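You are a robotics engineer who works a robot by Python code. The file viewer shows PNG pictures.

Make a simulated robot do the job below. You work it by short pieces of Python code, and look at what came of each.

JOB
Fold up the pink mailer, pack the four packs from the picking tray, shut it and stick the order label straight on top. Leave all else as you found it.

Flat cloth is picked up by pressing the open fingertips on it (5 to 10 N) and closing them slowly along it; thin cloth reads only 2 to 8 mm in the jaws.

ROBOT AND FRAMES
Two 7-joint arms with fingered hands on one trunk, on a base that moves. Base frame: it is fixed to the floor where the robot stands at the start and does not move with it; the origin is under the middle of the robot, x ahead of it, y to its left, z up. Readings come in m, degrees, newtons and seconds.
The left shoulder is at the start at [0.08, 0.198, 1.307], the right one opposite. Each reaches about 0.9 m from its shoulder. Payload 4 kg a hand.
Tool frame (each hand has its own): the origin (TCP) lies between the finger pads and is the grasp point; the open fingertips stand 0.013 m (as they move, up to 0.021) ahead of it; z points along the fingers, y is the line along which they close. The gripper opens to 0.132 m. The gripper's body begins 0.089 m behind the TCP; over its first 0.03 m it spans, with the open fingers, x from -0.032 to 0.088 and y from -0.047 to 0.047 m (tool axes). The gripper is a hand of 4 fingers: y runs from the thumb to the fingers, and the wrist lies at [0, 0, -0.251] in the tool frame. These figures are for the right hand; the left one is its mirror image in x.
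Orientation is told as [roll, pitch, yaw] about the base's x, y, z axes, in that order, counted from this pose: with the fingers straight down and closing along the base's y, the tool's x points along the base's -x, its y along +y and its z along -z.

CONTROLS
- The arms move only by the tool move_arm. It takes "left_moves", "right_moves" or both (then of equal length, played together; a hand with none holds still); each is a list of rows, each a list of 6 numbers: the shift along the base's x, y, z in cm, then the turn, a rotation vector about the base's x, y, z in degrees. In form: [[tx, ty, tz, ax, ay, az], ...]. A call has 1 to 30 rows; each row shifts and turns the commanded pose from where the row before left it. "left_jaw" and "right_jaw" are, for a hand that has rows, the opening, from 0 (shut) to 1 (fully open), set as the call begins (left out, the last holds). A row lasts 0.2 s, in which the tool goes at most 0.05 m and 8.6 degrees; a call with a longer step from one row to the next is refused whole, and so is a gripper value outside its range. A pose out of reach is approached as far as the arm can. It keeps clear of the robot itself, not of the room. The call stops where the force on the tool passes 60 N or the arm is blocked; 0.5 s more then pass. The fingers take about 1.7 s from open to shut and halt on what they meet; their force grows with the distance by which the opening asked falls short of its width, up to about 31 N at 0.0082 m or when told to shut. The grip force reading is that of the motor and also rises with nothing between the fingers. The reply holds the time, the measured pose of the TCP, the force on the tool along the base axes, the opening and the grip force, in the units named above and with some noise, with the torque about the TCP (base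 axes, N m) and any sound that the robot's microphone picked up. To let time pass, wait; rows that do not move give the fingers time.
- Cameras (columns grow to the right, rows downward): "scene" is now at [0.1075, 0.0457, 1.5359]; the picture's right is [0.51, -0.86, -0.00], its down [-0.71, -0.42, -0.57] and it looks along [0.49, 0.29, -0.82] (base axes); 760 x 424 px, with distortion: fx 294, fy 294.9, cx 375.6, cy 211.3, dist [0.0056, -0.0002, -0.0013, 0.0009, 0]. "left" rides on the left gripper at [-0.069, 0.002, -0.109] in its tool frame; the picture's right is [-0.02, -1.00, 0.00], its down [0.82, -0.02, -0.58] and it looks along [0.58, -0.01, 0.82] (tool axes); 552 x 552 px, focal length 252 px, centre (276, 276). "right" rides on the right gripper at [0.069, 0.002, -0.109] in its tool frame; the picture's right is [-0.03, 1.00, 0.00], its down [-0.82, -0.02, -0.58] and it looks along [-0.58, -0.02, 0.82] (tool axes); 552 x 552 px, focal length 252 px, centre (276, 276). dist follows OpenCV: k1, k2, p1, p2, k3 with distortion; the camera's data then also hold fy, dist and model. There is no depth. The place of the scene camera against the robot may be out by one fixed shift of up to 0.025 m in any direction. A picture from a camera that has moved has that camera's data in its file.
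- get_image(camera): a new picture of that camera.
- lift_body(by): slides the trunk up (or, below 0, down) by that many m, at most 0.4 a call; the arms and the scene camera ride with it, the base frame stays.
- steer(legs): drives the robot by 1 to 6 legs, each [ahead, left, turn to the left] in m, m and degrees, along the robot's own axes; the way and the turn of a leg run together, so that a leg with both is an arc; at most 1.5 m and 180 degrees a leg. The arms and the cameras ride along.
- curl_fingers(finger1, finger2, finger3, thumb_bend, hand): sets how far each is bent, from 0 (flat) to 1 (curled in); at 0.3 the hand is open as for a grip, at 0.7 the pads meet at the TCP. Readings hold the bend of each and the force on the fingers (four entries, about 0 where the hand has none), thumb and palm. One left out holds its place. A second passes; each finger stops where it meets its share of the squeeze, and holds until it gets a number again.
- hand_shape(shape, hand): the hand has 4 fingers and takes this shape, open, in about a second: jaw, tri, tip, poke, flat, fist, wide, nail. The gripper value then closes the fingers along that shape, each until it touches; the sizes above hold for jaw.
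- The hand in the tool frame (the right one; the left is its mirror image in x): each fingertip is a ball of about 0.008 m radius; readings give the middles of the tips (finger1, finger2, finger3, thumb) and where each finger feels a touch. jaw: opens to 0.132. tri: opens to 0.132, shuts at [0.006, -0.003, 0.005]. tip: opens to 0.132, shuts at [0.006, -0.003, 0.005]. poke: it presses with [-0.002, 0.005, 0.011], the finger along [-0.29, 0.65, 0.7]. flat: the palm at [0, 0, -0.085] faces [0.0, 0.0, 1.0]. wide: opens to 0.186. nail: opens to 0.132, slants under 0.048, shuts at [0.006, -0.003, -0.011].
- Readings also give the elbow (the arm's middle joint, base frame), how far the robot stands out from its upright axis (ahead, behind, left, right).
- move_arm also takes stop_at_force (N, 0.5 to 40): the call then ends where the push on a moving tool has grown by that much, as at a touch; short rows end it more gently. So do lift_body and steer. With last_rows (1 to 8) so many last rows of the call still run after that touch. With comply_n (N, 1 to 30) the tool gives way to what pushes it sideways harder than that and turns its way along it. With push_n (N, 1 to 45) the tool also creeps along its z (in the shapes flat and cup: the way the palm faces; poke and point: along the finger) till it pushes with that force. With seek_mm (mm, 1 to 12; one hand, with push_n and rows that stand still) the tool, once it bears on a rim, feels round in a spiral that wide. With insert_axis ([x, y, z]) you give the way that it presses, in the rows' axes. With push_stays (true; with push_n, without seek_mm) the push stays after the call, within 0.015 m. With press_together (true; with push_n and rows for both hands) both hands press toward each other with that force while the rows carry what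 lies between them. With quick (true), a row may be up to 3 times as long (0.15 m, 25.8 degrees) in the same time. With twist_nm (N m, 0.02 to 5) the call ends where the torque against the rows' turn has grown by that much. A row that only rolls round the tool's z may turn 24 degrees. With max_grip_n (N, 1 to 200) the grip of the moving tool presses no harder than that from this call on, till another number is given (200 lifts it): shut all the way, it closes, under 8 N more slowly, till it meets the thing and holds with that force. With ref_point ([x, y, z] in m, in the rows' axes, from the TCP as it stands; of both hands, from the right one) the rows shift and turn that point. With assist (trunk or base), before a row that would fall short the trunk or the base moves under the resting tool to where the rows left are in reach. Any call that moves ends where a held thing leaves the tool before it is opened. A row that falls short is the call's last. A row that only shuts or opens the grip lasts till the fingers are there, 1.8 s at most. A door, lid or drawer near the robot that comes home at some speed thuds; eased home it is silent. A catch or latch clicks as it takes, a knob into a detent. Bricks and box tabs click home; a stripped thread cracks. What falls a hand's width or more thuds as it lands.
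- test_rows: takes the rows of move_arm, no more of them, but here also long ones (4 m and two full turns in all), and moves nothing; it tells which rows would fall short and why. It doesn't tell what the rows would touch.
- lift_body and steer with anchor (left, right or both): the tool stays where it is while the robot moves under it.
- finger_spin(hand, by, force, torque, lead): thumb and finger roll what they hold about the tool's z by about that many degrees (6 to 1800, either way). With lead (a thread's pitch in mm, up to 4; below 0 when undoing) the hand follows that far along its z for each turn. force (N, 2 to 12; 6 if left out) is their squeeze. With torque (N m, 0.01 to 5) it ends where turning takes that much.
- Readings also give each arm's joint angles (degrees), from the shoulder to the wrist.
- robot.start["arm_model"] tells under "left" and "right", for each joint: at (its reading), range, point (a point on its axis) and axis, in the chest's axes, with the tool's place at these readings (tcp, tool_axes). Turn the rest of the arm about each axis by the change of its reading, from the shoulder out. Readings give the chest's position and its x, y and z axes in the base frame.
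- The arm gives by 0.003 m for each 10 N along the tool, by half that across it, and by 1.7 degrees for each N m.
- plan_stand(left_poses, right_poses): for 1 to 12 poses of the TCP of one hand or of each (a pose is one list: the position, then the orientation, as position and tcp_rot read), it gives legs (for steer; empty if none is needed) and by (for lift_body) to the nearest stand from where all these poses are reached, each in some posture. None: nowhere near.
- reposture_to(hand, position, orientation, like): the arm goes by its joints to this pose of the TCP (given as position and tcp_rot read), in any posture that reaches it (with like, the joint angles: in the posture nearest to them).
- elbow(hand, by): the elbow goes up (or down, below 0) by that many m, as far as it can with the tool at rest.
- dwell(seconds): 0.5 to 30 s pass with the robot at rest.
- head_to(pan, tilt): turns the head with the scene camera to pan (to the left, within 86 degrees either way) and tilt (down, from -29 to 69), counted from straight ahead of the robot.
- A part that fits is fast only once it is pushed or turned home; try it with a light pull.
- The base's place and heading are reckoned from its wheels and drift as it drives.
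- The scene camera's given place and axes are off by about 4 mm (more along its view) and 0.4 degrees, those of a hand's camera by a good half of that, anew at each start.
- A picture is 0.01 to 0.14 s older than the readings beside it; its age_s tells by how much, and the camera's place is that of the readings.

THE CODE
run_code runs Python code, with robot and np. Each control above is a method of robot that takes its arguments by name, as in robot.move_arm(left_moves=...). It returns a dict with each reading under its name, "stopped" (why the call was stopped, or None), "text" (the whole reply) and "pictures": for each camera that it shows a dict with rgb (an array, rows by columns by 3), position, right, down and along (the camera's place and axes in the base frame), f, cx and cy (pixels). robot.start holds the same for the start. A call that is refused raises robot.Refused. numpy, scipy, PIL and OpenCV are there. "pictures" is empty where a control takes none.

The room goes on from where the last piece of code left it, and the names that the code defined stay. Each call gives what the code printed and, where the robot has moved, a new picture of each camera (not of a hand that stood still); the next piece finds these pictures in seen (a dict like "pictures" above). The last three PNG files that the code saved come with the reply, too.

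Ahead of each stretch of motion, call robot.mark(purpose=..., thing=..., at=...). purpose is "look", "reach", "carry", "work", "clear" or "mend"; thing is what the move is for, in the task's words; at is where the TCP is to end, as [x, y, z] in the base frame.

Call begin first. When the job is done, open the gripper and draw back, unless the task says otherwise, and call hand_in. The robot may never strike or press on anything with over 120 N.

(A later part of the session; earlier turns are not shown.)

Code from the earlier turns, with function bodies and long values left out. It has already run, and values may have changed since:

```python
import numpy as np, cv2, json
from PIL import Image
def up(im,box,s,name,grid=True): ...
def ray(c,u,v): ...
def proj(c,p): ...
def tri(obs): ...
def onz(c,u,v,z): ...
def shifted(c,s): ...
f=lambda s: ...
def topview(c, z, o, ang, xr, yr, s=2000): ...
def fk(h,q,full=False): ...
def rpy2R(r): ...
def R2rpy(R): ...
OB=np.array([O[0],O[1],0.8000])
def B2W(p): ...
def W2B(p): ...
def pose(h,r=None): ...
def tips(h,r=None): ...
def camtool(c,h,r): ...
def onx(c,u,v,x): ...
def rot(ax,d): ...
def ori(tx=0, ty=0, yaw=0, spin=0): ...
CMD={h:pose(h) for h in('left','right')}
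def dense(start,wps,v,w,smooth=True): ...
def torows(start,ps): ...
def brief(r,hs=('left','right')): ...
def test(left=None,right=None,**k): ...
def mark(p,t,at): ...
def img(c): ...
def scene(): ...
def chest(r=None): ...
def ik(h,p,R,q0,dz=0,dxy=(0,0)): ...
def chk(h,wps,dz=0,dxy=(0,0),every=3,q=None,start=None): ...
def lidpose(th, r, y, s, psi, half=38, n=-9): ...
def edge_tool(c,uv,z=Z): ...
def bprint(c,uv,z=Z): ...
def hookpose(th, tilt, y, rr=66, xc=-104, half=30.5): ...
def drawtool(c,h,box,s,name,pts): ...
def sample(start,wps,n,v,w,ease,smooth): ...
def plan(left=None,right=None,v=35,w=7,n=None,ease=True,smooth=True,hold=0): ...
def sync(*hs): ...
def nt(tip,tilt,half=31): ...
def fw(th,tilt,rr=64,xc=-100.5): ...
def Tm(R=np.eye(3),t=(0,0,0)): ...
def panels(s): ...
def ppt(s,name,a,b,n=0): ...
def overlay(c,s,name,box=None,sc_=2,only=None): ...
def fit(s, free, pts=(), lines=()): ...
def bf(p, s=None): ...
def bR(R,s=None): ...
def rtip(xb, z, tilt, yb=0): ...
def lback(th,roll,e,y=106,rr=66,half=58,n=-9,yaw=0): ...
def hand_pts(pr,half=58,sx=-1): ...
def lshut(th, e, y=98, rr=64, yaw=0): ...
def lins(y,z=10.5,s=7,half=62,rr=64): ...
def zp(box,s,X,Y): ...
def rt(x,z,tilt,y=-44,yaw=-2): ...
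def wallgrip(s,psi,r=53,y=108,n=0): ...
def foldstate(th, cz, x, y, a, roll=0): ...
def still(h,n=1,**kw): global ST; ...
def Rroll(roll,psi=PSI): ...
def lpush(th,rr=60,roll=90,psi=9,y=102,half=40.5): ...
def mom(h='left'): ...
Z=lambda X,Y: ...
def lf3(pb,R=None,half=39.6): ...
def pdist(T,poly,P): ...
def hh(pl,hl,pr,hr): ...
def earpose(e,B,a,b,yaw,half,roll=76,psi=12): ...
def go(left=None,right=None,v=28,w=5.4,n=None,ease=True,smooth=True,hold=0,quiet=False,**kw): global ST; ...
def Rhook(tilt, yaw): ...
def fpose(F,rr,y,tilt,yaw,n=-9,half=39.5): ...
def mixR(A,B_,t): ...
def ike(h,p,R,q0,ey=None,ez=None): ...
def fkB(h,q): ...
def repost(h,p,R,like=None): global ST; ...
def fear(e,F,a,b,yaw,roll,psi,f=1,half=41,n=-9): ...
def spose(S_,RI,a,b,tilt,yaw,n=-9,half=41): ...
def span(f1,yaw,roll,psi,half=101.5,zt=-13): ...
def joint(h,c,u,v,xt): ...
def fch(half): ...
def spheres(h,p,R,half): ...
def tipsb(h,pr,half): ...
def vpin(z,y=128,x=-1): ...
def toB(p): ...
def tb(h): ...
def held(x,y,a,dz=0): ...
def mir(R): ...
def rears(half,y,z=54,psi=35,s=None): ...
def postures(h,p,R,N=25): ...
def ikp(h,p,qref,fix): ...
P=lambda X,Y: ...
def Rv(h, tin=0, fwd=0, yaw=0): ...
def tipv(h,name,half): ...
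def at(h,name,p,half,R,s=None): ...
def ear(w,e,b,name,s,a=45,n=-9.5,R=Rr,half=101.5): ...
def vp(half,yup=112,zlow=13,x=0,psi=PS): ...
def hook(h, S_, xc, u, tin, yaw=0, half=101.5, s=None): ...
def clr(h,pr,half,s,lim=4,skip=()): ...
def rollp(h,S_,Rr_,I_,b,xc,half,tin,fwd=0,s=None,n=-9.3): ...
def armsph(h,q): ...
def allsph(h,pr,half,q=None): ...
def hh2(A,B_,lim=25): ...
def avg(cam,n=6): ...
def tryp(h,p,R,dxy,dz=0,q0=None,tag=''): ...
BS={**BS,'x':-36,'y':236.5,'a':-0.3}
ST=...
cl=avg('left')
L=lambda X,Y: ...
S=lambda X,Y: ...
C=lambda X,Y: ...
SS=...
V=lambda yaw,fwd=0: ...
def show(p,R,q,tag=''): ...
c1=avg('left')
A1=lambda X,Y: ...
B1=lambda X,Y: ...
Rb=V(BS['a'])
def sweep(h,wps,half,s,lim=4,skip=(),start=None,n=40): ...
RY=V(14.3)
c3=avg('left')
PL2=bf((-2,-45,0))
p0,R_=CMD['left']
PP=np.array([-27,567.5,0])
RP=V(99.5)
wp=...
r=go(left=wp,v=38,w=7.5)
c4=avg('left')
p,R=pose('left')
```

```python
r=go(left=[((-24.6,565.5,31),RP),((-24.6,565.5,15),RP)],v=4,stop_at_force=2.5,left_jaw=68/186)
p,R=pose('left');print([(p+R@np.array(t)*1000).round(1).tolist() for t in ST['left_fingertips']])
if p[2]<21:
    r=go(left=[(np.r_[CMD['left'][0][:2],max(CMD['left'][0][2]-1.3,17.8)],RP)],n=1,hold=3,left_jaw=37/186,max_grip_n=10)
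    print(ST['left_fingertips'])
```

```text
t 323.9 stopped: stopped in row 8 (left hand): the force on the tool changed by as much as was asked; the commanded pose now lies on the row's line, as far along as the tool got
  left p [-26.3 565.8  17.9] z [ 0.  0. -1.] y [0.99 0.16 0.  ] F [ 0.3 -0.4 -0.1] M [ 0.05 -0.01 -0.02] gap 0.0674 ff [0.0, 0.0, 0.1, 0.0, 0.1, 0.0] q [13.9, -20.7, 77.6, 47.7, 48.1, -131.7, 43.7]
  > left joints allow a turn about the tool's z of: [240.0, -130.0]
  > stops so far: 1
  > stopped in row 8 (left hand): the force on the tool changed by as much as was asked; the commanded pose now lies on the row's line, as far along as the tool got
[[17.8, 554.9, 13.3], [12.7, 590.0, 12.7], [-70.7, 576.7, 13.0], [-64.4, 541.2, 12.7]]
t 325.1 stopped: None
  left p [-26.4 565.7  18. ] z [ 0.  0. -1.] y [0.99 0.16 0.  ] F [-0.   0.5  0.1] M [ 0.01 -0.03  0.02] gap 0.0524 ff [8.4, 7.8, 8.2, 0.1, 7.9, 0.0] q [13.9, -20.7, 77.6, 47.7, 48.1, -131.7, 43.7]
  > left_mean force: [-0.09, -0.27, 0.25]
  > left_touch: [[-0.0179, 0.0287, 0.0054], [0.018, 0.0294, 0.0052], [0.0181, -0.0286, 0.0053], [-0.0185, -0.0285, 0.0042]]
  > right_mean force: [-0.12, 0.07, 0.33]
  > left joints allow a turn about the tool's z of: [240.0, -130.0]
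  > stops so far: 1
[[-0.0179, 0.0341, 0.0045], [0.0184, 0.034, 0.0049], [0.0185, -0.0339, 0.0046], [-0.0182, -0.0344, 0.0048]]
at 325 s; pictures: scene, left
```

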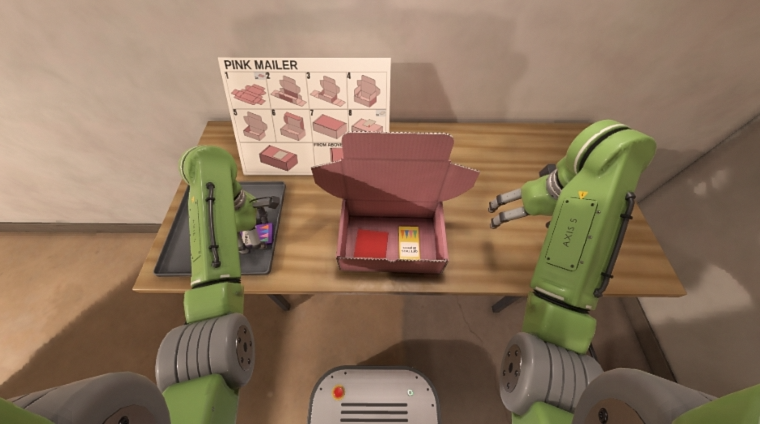

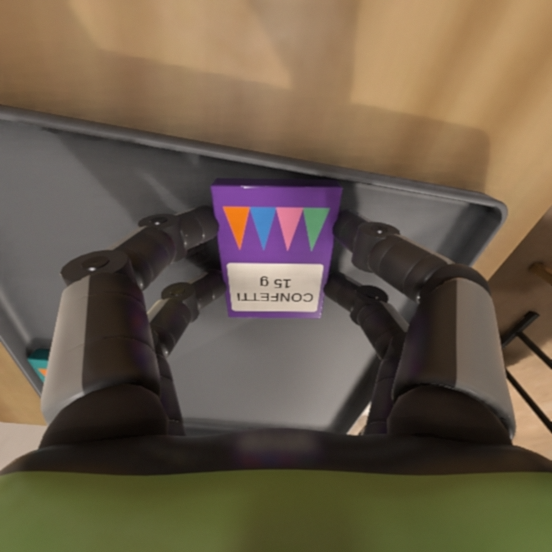

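```python
Rq=V(BS['a']+90);PL3=bf((-8,46,0))
mark('carry','purple pack (confetti)',PL3+[0,0,28])
wp=[((-26,567,42),RP),((-32,535,98),V(97)),(bf((-8,190,119)),V(92)),(bf((-8,75,117)),Rq),(bf((-8,48,85)),Rq),(bf((-8,46,36)),Rq)]
s_=sweep('left',wp,36,SS,8);print(s_)
r=go(left=wp,v=28)
print(toB(pose('left')[0]).round(1))
if not r['stopped']:
    r=go(left=[(bf((-8,46,24)),Rq)],v=4,stop_at_force=2.5);tb('left')
```

```text
{}
t 329.1 stopped: None
  left p [-40.4 274.   36.2] z [ 0.01  0.01 -1.  ] y [ 1.   -0.02  0.01] F [-0.9 -0.1 -0.4] M [ 0.   -0.02  0.  ] gap 0.0522 ff [8.2, 7.9, 8.0, 0.1, 7.9, 0.0] q [-27.3, -15.5, 78.3, 43.0, 49.1, -133.7, 75.6]
  > left_touch: [[-0.0176, 0.0294, 0.005], [0.0186, 0.0295, 0.0052], [0.018, -0.0284, 0.0044], [-0.0182, -0.0276, 0.0049]]
  > left joints allow a turn about the tool's z of: [270.0, -100.0]
  > stops so far: 1
[-6.6 45.  36.2]
t 330.7 stopped: stopped in row 5 (left hand): the force on the tool changed by as much as was asked; the commanded pose now lies on the row's line, as far along as the tool got
  left p [-40.4 274.7  27.2] z [ 0.01  0.   -1.  ] y [ 1.   -0.02  0.01] F [-0.8 -0.6  0.2] M [ 0.02  0.   -0.02] gap 0.0525 ff [8.4, 7.8, 8.3, 0.0, 8.0, 0.0] q [-27.2, -15.6, 76.9, 43.5, 48.0, -131.9, 74.4]
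  > left_touch: [[-0.0179, 0.029, 0.0049], [0.0182, 0.0293, 0.0052], [0.0182, -0.0276, 0.0059], [-0.0185, -0.0277, 0.0048]]
  > left joints allow a turn about the tool's z of: [270.0, -100.0]
  > stops so far: 1
  > stopped in row 5 (left hand): the force on the tool changed by as much as was asked; the commanded pose now lies on the row's line, as far along as the tool got
  f1 [27.5 28.1 22.8] [22.4 28.1 22.4]
  f2 [27.1 64.4 22.5] [22.4 64.2 22.2]
  f3 [-40.8  63.9  22.5] [-34.5  63.7  21.2]
  th [-41.   27.2  22.2] [-34.2  27.   22.2]
at 331 s; pictures: scene, left
```

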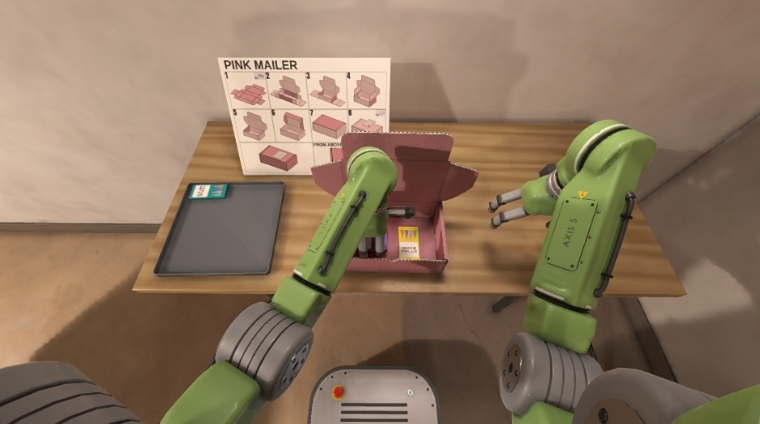

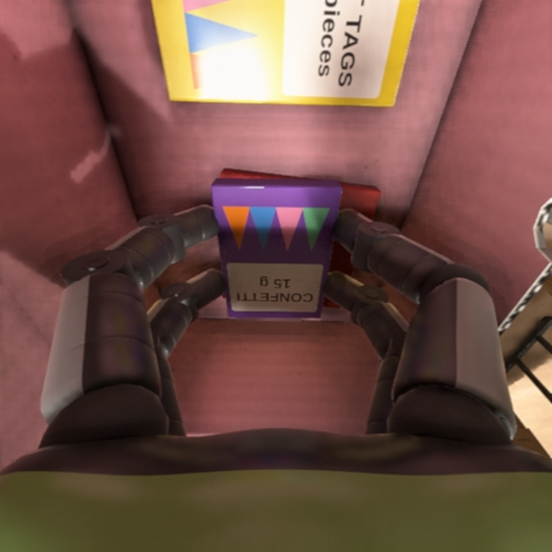

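```python
p0,R_=CMD['left']
mark('clear','purple pack (confetti)',bf((-8,55,100)))
r=go(left=[(p0,R_)],n=1,hold=1,left_jaw=62/186,quiet=True)
RT=V(92.4);PT=np.array([117-39,725.5,0])
wp=[(p0+[1,0,35],R_),(bf((-7,60,108)),Rq),(bf((-2,200,120)),V(90)),((55,660,85),RT),(PT+[0,0,40],RT)]
s_=sweep('left',wp,39,SS,8);print(s_)
mark('reach','teal pack (quilling)',PT+[0,0,29])
r=go(left=wp,v=40,w=7.5)
c5=avg('left')
Image.fromarray(topview(c5,0.8165,OB,19.1,(0.0,0.17),(0.64,0.82),5000)).save('b.png')
p,R=pose('left');print([(p+R@np.array(t)*1000).round(1).tolist() for t in ST['left_fingertips']])
```

```text
{}
t 336.5 stopped: None
  left p [ 77.8 725.5  39.1] z [-0.01 -0.01 -1.  ] y [ 1.    0.04 -0.01] F [ 0.3  0.8 -0.5] M [-0.01  0.03 -0.01] gap 0.0614 ff [0.0, 0.1, 0.0, 0.1, 0.0, 0.0] q [27.4, 30.5, 37.9, 31.3, 43.6, -124.3, 18.3]
  > left joints allow a turn about the tool's z of: [190.0, -160.0]
  > stops so far: 1
[[117.3, 709.6, 33.6], [115.5, 744.9, 32.8], [38.3, 741.1, 34.6], [40.1, 706.2, 34.3]]
at 337 s; pictures: scene, left, b.png
```

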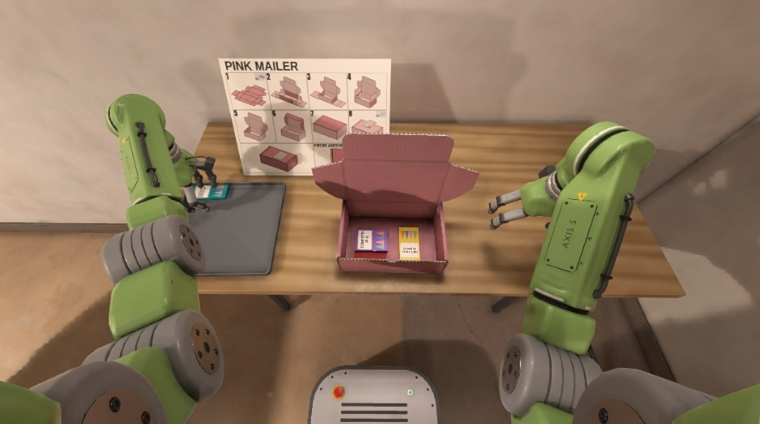

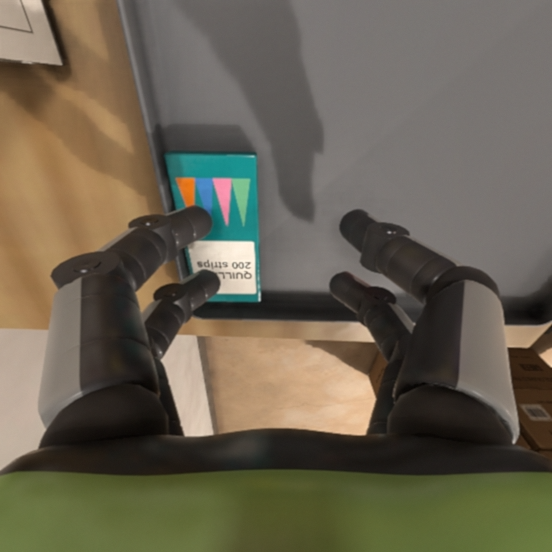

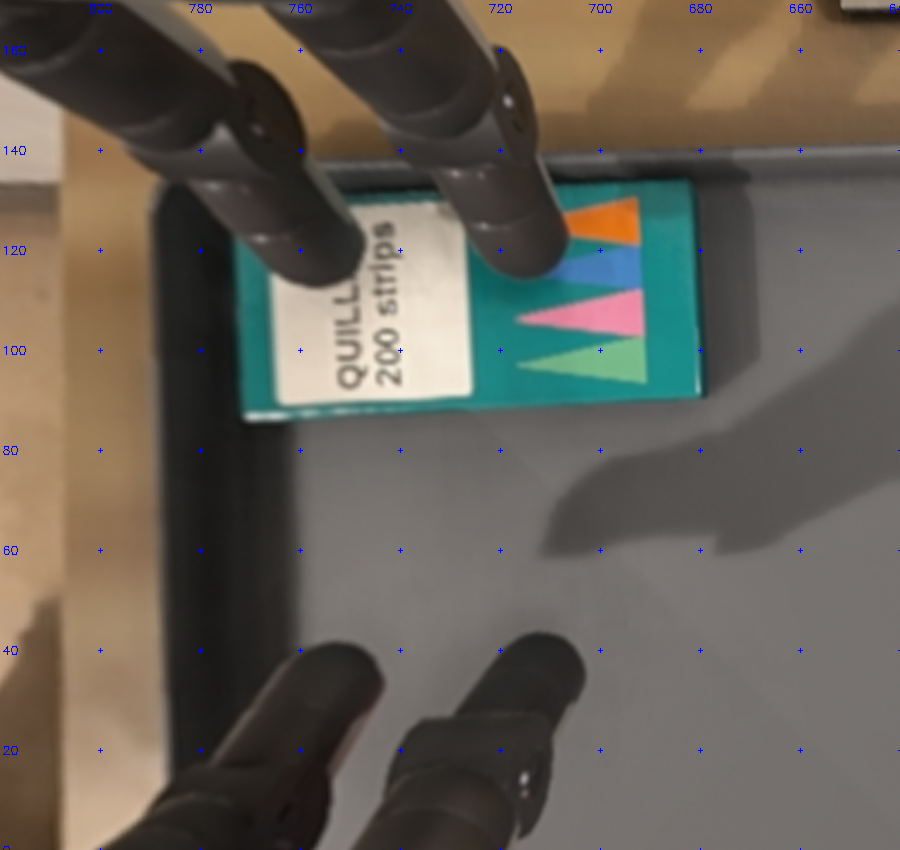

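```python
mark('work','teal pack (quilling)',PT+[-25,-5,28])
r=go(left=[(PT+[0,0,24],RT)],v=4,stop_at_force=2.5)
p0,R_=CMD['left']
if r['stopped'] and p0[2]>26:
    r=go(left=[(p0+[0,0,-2.2],RT)],n=1,hold=1)
    r=go(left=[(p0+[-25,-5,-2.2],RT)],v=6)
c6=avg('left')
Image.fromarray(topview(c6,0.8165,OB,19.1,(0.0,0.17),(0.64,0.82),5000)).save('b.png')
```

```text
t 338.2 stopped: stopped in row 6 (left hand): the force on the tool changed by as much as was asked; the commanded pose now lies on the row's line, as far along as the tool got
  left p [ 80.1 726.4  29.3] z [-0.   -0.01 -1.  ] y [ 1.    0.04 -0.  ] F [0.3 0.4 1. ] M [ 0.04 -0.03 -0.01] gap 0.0614 ff [0.1, 0.8, 0.0, 0.1, 0.0, 0.0] q [27.4, 31.0, 35.9, 31.3, 42.2, -121.8, 16.8]
  > left_touch: [-, [0.0208, 0.0401, 0.0144], -, -]
  > left joints allow a turn about the tool's z of: [190.0, -160.0]
  > stops so far: 1
  > stopped in row 6 (left hand): the force on the tool changed by as much as was asked; the commanded pose now lies on the row's line, as far along as the tool got
t 339.1 stopped: None
  left p [ 79.3 726.4  28.5] z [ 0.  0. -1.] y [1.   0.04 0.  ] F [-0.  -0.4  3.4] M [-0.02 -0.12 -0.01] gap 0.0618 ff [2.6, 1.2, 0.0, 0.1, 0.0, 0.1] q [27.3, 30.0, 36.4, 32.1, 41.7, -121.5, 16.7]
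  > left_touch: [[-0.0199, 0.0409, 0.0132], [0.0173, 0.0397, 0.0137], -, -]
  > left joints allow a turn about the tool's z of: [190.0, -160.0]
  > stops so far: 1
t 340.9 stopped: None
  left p [ 54.1 719.8  27.6] z [ 0.  0. -1.] y [1.   0.04 0.  ] F [0.5 0.3 2.6] M [-0.02 -0.11  0.01] gap 0.0609 ff [0.8, 2.2, 0.1, 0.1, 0.0, 0.0] q [28.0, 21.3, 43.8, 36.2, 44.3, -125.9, 18.5]
  > left_touch: [[-0.0204, 0.0369, 0.014], [0.0169, 0.0398, 0.0142], -, -]
  > left joints allow a turn about the tool's z of: [200.0, -160.0]
  > stops so far: 1
at 341 s; pictures: scene, left, b.png
```

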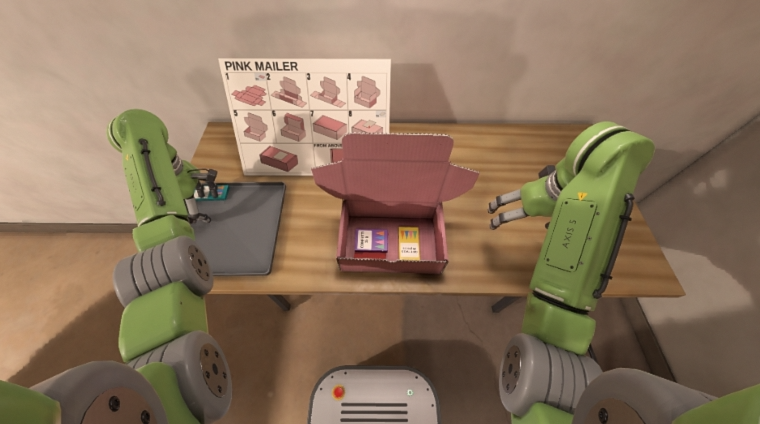

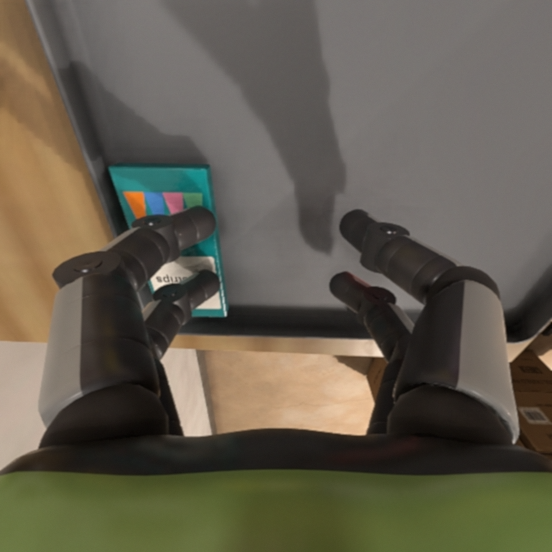

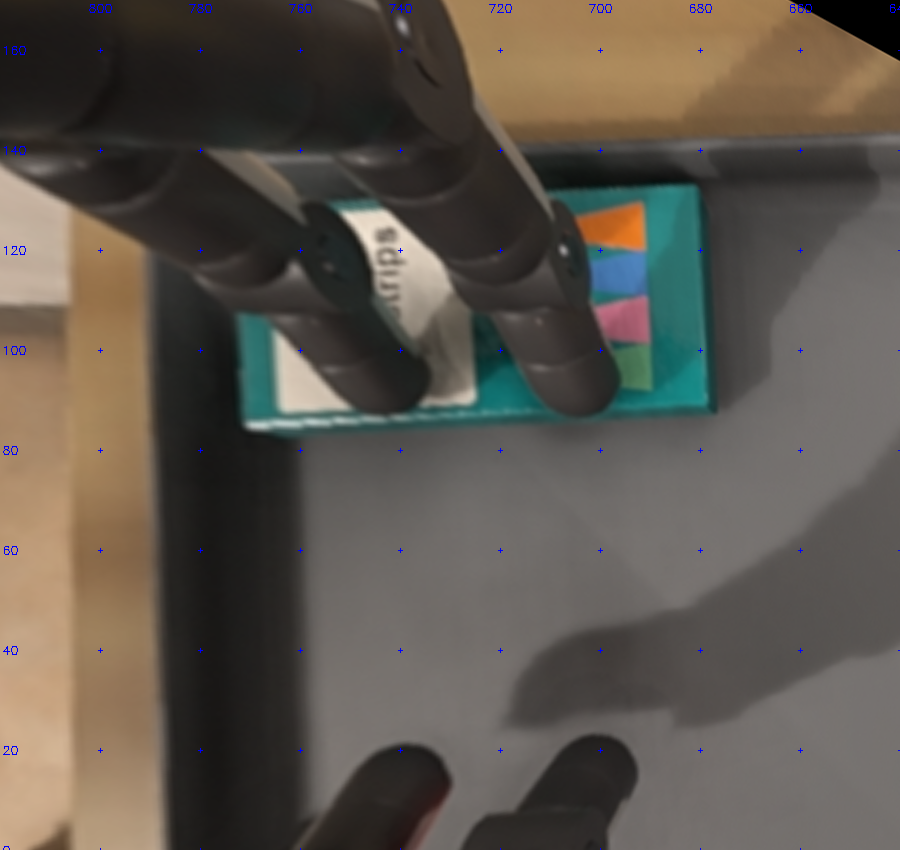

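```python
up(c5['rgb'],(130,100,330,350),4.5,'a.png')
up(c4['rgb'],(150,120,500,450),3,'b.png')
sc=avg('scene')
up(cl['rgb'],(280,0,552,320),3.4,'c.png')
for c in (cl,c1,c3,c4,c5,c6): print(W2B(c['position']).round(1))
```

```text
[-79.7 646.4 228.5]
[-55.1 692.2 146.2]
[ 15.5 561.3 146.3]
[-13.8 499.2 145.8]
[ 83.2 657.8 148. ]
[ 58.6 649.9 137.5]
at 341 s; pictures: a.png, b.png, c.png
```

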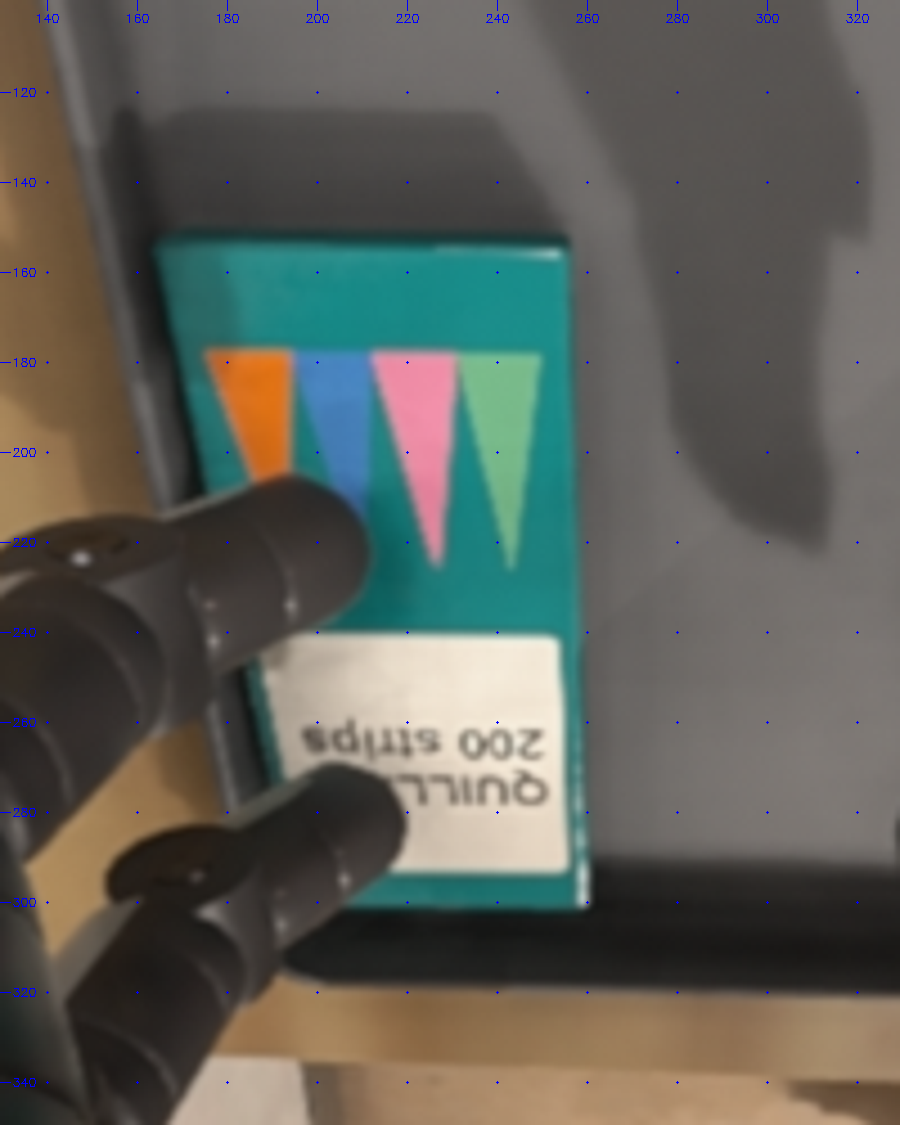

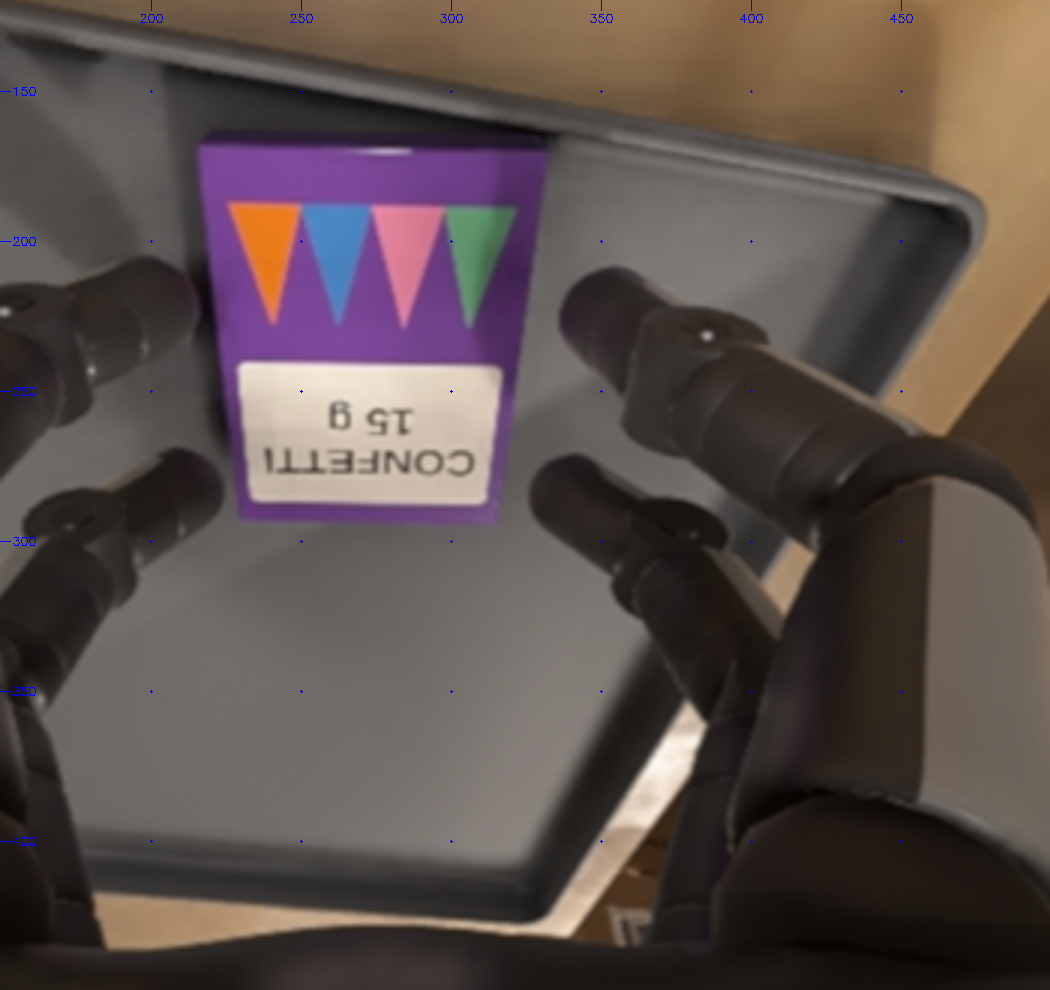

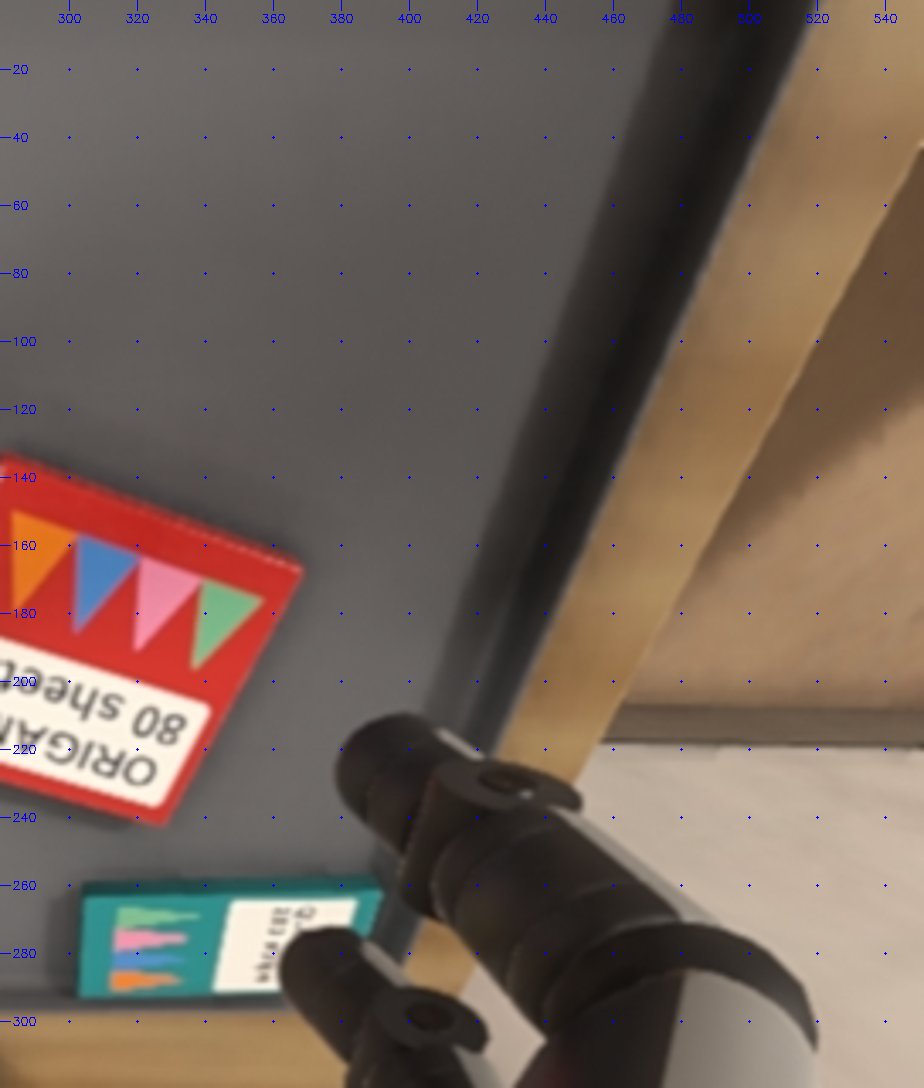

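```python
RT2=rot('x',-2)@RT
pc=CMD['left'][0]
tgt=np.array([105,777.3,0])-RT2@tipv('left','f2',39)*[1,1,0]
print(tgt,pc)
mark('mend','teal pack (quilling)',tgt+[0,0,27])
r=go(left=[(pc+[0,2,6],RT),(tgt+[0,-4,33.5],RT2),(tgt+[0,0,31.5],RT2)],v=12,quiet=True)
r=go(left=[(tgt+[0,0,26.3],RT2)],v=3,hold=1,stop_at_force=7)
p,R=pose('left');print([(p+R@np.array(t)*1000).round(1).tolist() for t in ST['left_fingertips']]);print(ST['left_fingertips'])
c7=avg('left');up(c7['rgb'],(130,150,300,360),5,'a.png')
```

```text
[ 66.7963 757.6694   0.    ] [ 55.1097 721.3797  27.1   ]
t 343.7 stopped: None
  left p [ 66.7 756.8  27.5] z [ 0.   -0.03 -1.  ] y [1.   0.04 0.  ] F [-0.3 -0.5  3.5] M [-0.   -0.14 -0.03] gap 0.0613 ff [1.3, 2.5, 0.1, 0.0, 0.1, 0.1] q [31.4, 33.0, 34.3, 29.9, 42.9, -120.8, 12.1]
  > left_touch: [[-0.014, 0.0394, 0.0152], [0.0183, 0.038, 0.0137], -, -]
  > left joints allow a turn about the tool's z of: [190.0, -160.0]
  > stops so far: 1
[[105.8, 739.8, 22.3], [104.5, 775.7, 22.3], [27.3, 772.4, 22.2], [29.1, 737.5, 22.7]]
[[-0.0182, 0.0384, 0.0059], [0.0177, 0.0384, 0.0048], [0.0171, -0.0389, 0.0047], [-0.0179, -0.0383, 0.0052]]
at 344 s; pictures: scene, left, a.png
```

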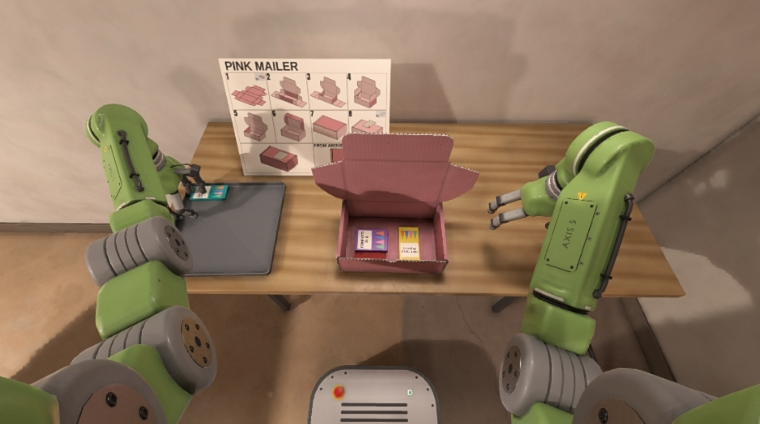

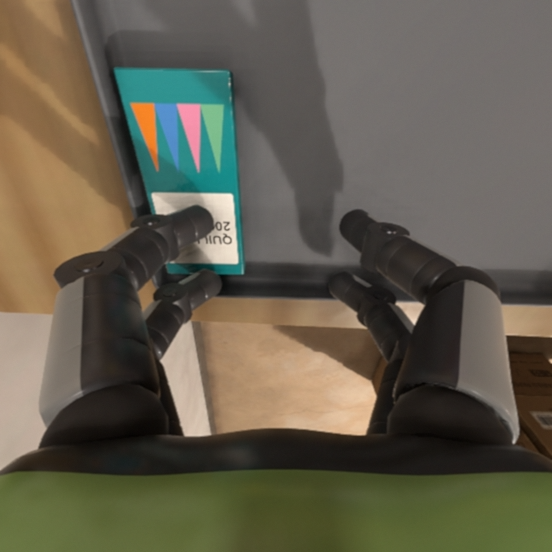

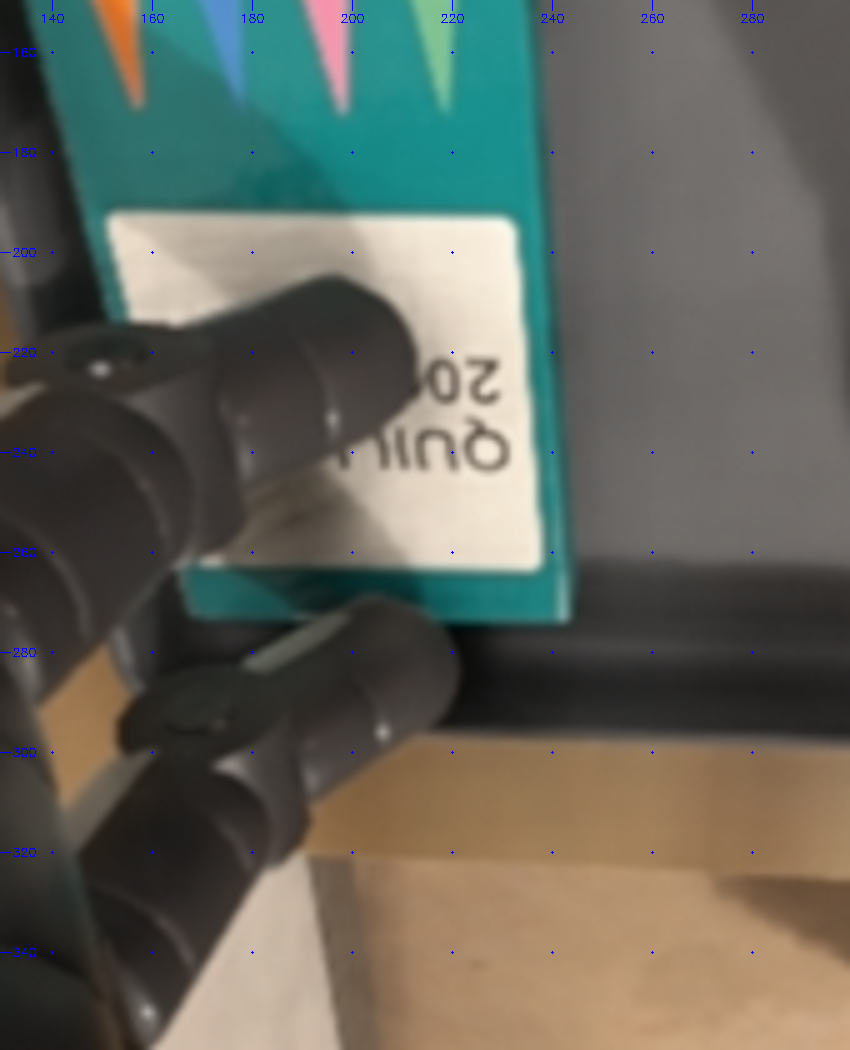

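```python
for z in (15,16.3): print(z,[W2B(onz(c7,u,v,0.8+z/1000)).round(1).tolist() for u,v in((243.5,274),(205,273.8),(168,273.5))])
print('rim',[W2B(onz(c7,230,296,0.8+z/1000)).round(1).tolist() for z in(16,18,20)])
p,R=pose('left')
for t in ST['left_fingertips']:
    w=p+R@np.array(t)*1000;d=np.linalg.norm(B2W(w)-c7['position']);print(w.round(1),proj(c7,B2W(w)).round(1),8e-3/d*252)
im=c7['rgb'].copy();im=cv2.resize(im,None,fx=3,fy=3,interpolation=cv2.INTER_CUBIC)
for nm in('f1','f2','f3','th'):
    w=B2W(p+R@tipv('left',nm,38.6));o=np.array(c7['position']);a=(w-o)/np.linalg.norm(w-o);e1=np.cross(a,[0,0,1]);e1/=np.linalg.norm(e1);e2=np.cross(a,e1)
    cc=np.array([w+0.008*(np.cos(t)*e1+np.sin(t)*e2) for t in np.linspace(0,6.29,40)]);cv2.polylines(im,[((proj(c7,cc)+.5)*3).astype(np.int32)],False,(0,255,255),1)
Image.fromarray(im[540:960,450:1200]).resize((1500,840)).save('a.png')
```

```text
15 [[84.0, 772.9, 15.0], [106.4, 774.2, 15.0], [128.0, 775.4, 15.0]]
16.3 [[83.8, 772.0, 16.3], [106.0, 773.3, 16.3], [127.3, 774.5, 16.3]]
rim [[92.3, 789.0, 16.0], [91.9, 787.4, 18.0], [91.6, 785.8, 20.0]]
[105.8 739.8  22.3] [[196.  222.8]] 15.442568720021034
[104.5 775.7  22.3] [[205.5 283.4]] 13.673062415204297
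[ 27.3 772.4  22.2] [[342.5 285.7]] 13.657546131418552
[ 29.1 737.5  22.7] [[354.  228.1]] 15.442669445164661
at 344 s; pictures: a.png
```

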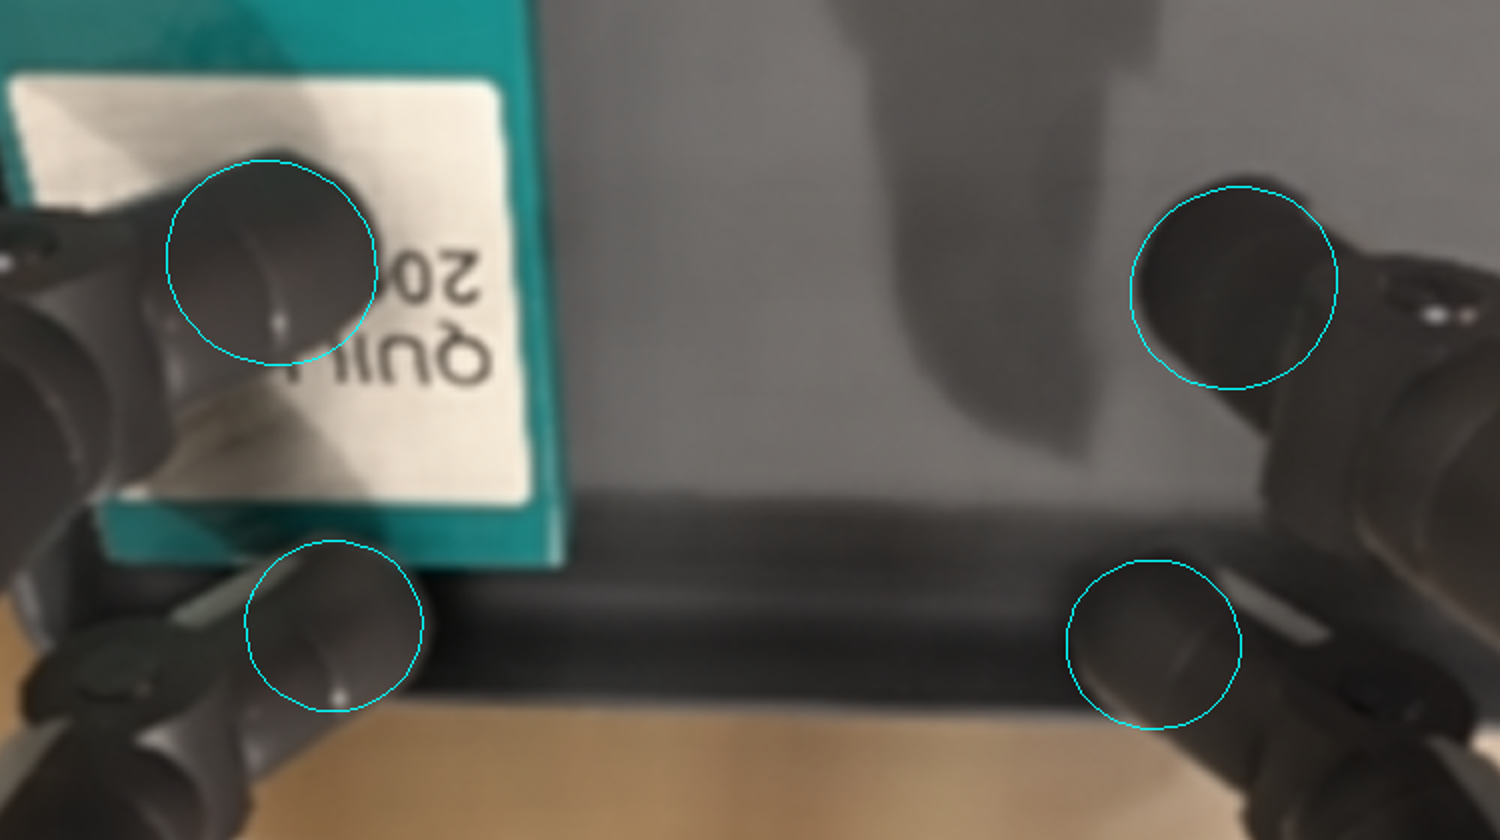

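```python
pc=CMD['left'][0]
RT3=rot('x',-4)@RT
mark('mend','teal pack (quilling)',pc+[-26,-30,-1])
r=go(left=[(pc+[0,3,-0.6],RT3)],n=2,hold=1)
p,R=pose('left');print([(p+R@np.array(t)*1000).round(1).tolist() for t in ST['left_fingertips']])
r=go(left=[(pc+[-3,-4,-0.9],RT3),(pc+[-26,-30,-0.9],RT3)],v=5)
c8=avg('left')
Image.fromarray(topview(c8,0.816,OB,19.1,(0.0,0.17),(0.62,0.82),5000)).save('b.png')
p,R=pose('left');print([(p+R@np.array(t)*1000).round(1).tolist() for t in ST['left_fingertips']])
```

```text
t 344.4 stopped: None
  left p [ 65.8 760.9  29.7] z [ 0.01 -0.06 -1.  ] y [1.   0.04 0.01] F [-1.3 -1.3  7.9] M [ 0.11 -0.24 -0.01] gap 0.061 ff [0.0, 6.4, 0.0, 0.0, 0.1, 0.0] q [32.4, 34.8, 33.1, 28.5, 44.5, -120.5, 11.3]
  > left_touch: [-, [0.0173, 0.0389, 0.0142], -, -]
  > left joints allow a turn about the tool's z of: [190.0, -160.0]
  > stops so far: 1
[[106.0, 744.7, 25.9], [103.7, 779.5, 24.7], [26.3, 776.1, 23.6], [28.3, 741.2, 25.3]]
t 346.8 stopped: None
  left p [ 41.8 728.3  28.8] z [ 0.01 -0.06 -1.  ] y [1.   0.04 0.01] F [0.5 0.8 5.9] M [ 0.13 -0.28  0.  ] gap 0.0614 ff [0.0, 6.9, 0.0, 0.1, 0.1, 0.1] q [31.0, 20.4, 46.1, 34.2, 48.4, -127.0, 17.1]
  > left_touch: [-, [0.0232, 0.04, 0.0144], -, -]
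  > left joints allow a turn about the tool's z of: [200.0, -160.0]
  > stops so far: 1
[[82.1, 712.3, 25.1], [79.6, 747.1, 24.0], [2.3, 743.5, 22.7], [4.4, 708.5, 24.1]]
at 347 s; pictures: scene, left, b.png
```

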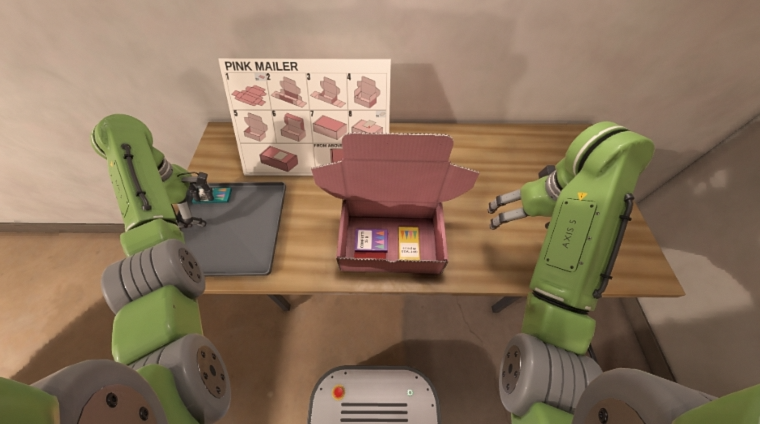

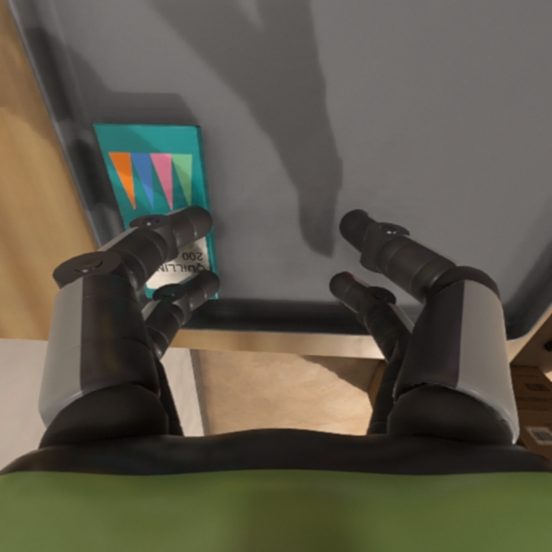

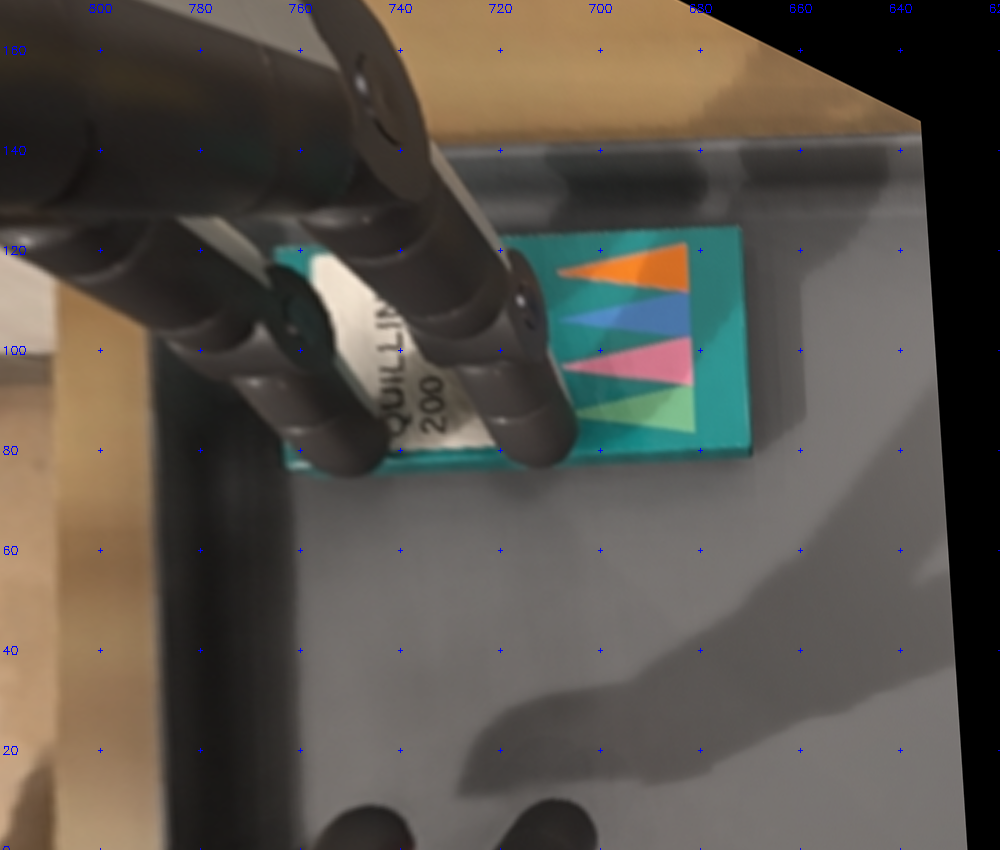

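```python
pc=CMD['left'][0]
RT=V(92.7);tg=np.array([128.8-39,716.5,0])
mark('mend','teal pack (quilling)',tg+[0,0,26])
r=go(left=[(pc+[3,-1,8],RT3),(tg+[-6,0,35],RT),(tg+[0,0,32],RT)],v=12,quiet=True)
r=go(left=[(tg+[0,0,23],RT)],v=3,stop_at_force=1.8)
p,R=pose('left');print([(p+R@np.array(t)*1000).round(1).tolist() for t in ST['left_fingertips']])
c9=avg('left')
Image.fromarray(topview(c9,0.816,OB,19.1,(0.02,0.17),(0.64,0.80),6000)).save('b.png')
```

```text
t 350.7 stopped: stopped in row 5 (left hand): the force on the tool changed by as much as was asked; the commanded pose now lies on the row's line, as far along as the tool got
  left p [ 87.8 715.5  25.6] z [ 0.  0. -1.] y [1.   0.04 0.  ] F [-0.1  1.2  0.8] M [-0.01 -0.02  0.03] gap 0.0613 ff [0.3, 0.0, 0.1, 0.1, 0.0, 0.0] q [26.0, 30.9, 36.8, 29.5, 40.7, -119.6, 17.0]
  > left_touch: [[-0.0187, 0.0349, 0.0117], -, -, -]
  > left joints allow a turn about the tool's z of: [190.0, -160.0]
  > stops so far: 1
  > stopped in row 5 (left hand): the force on the tool changed by as much as was asked; the commanded pose now lies on the row's line, as far along as the tool got
[[128.0, 699.8, 20.5], [126.3, 735.4, 20.3], [48.2, 730.9, 20.8], [50.3, 695.9, 20.2]]
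at 351 s; pictures: scene, left, b.png
```

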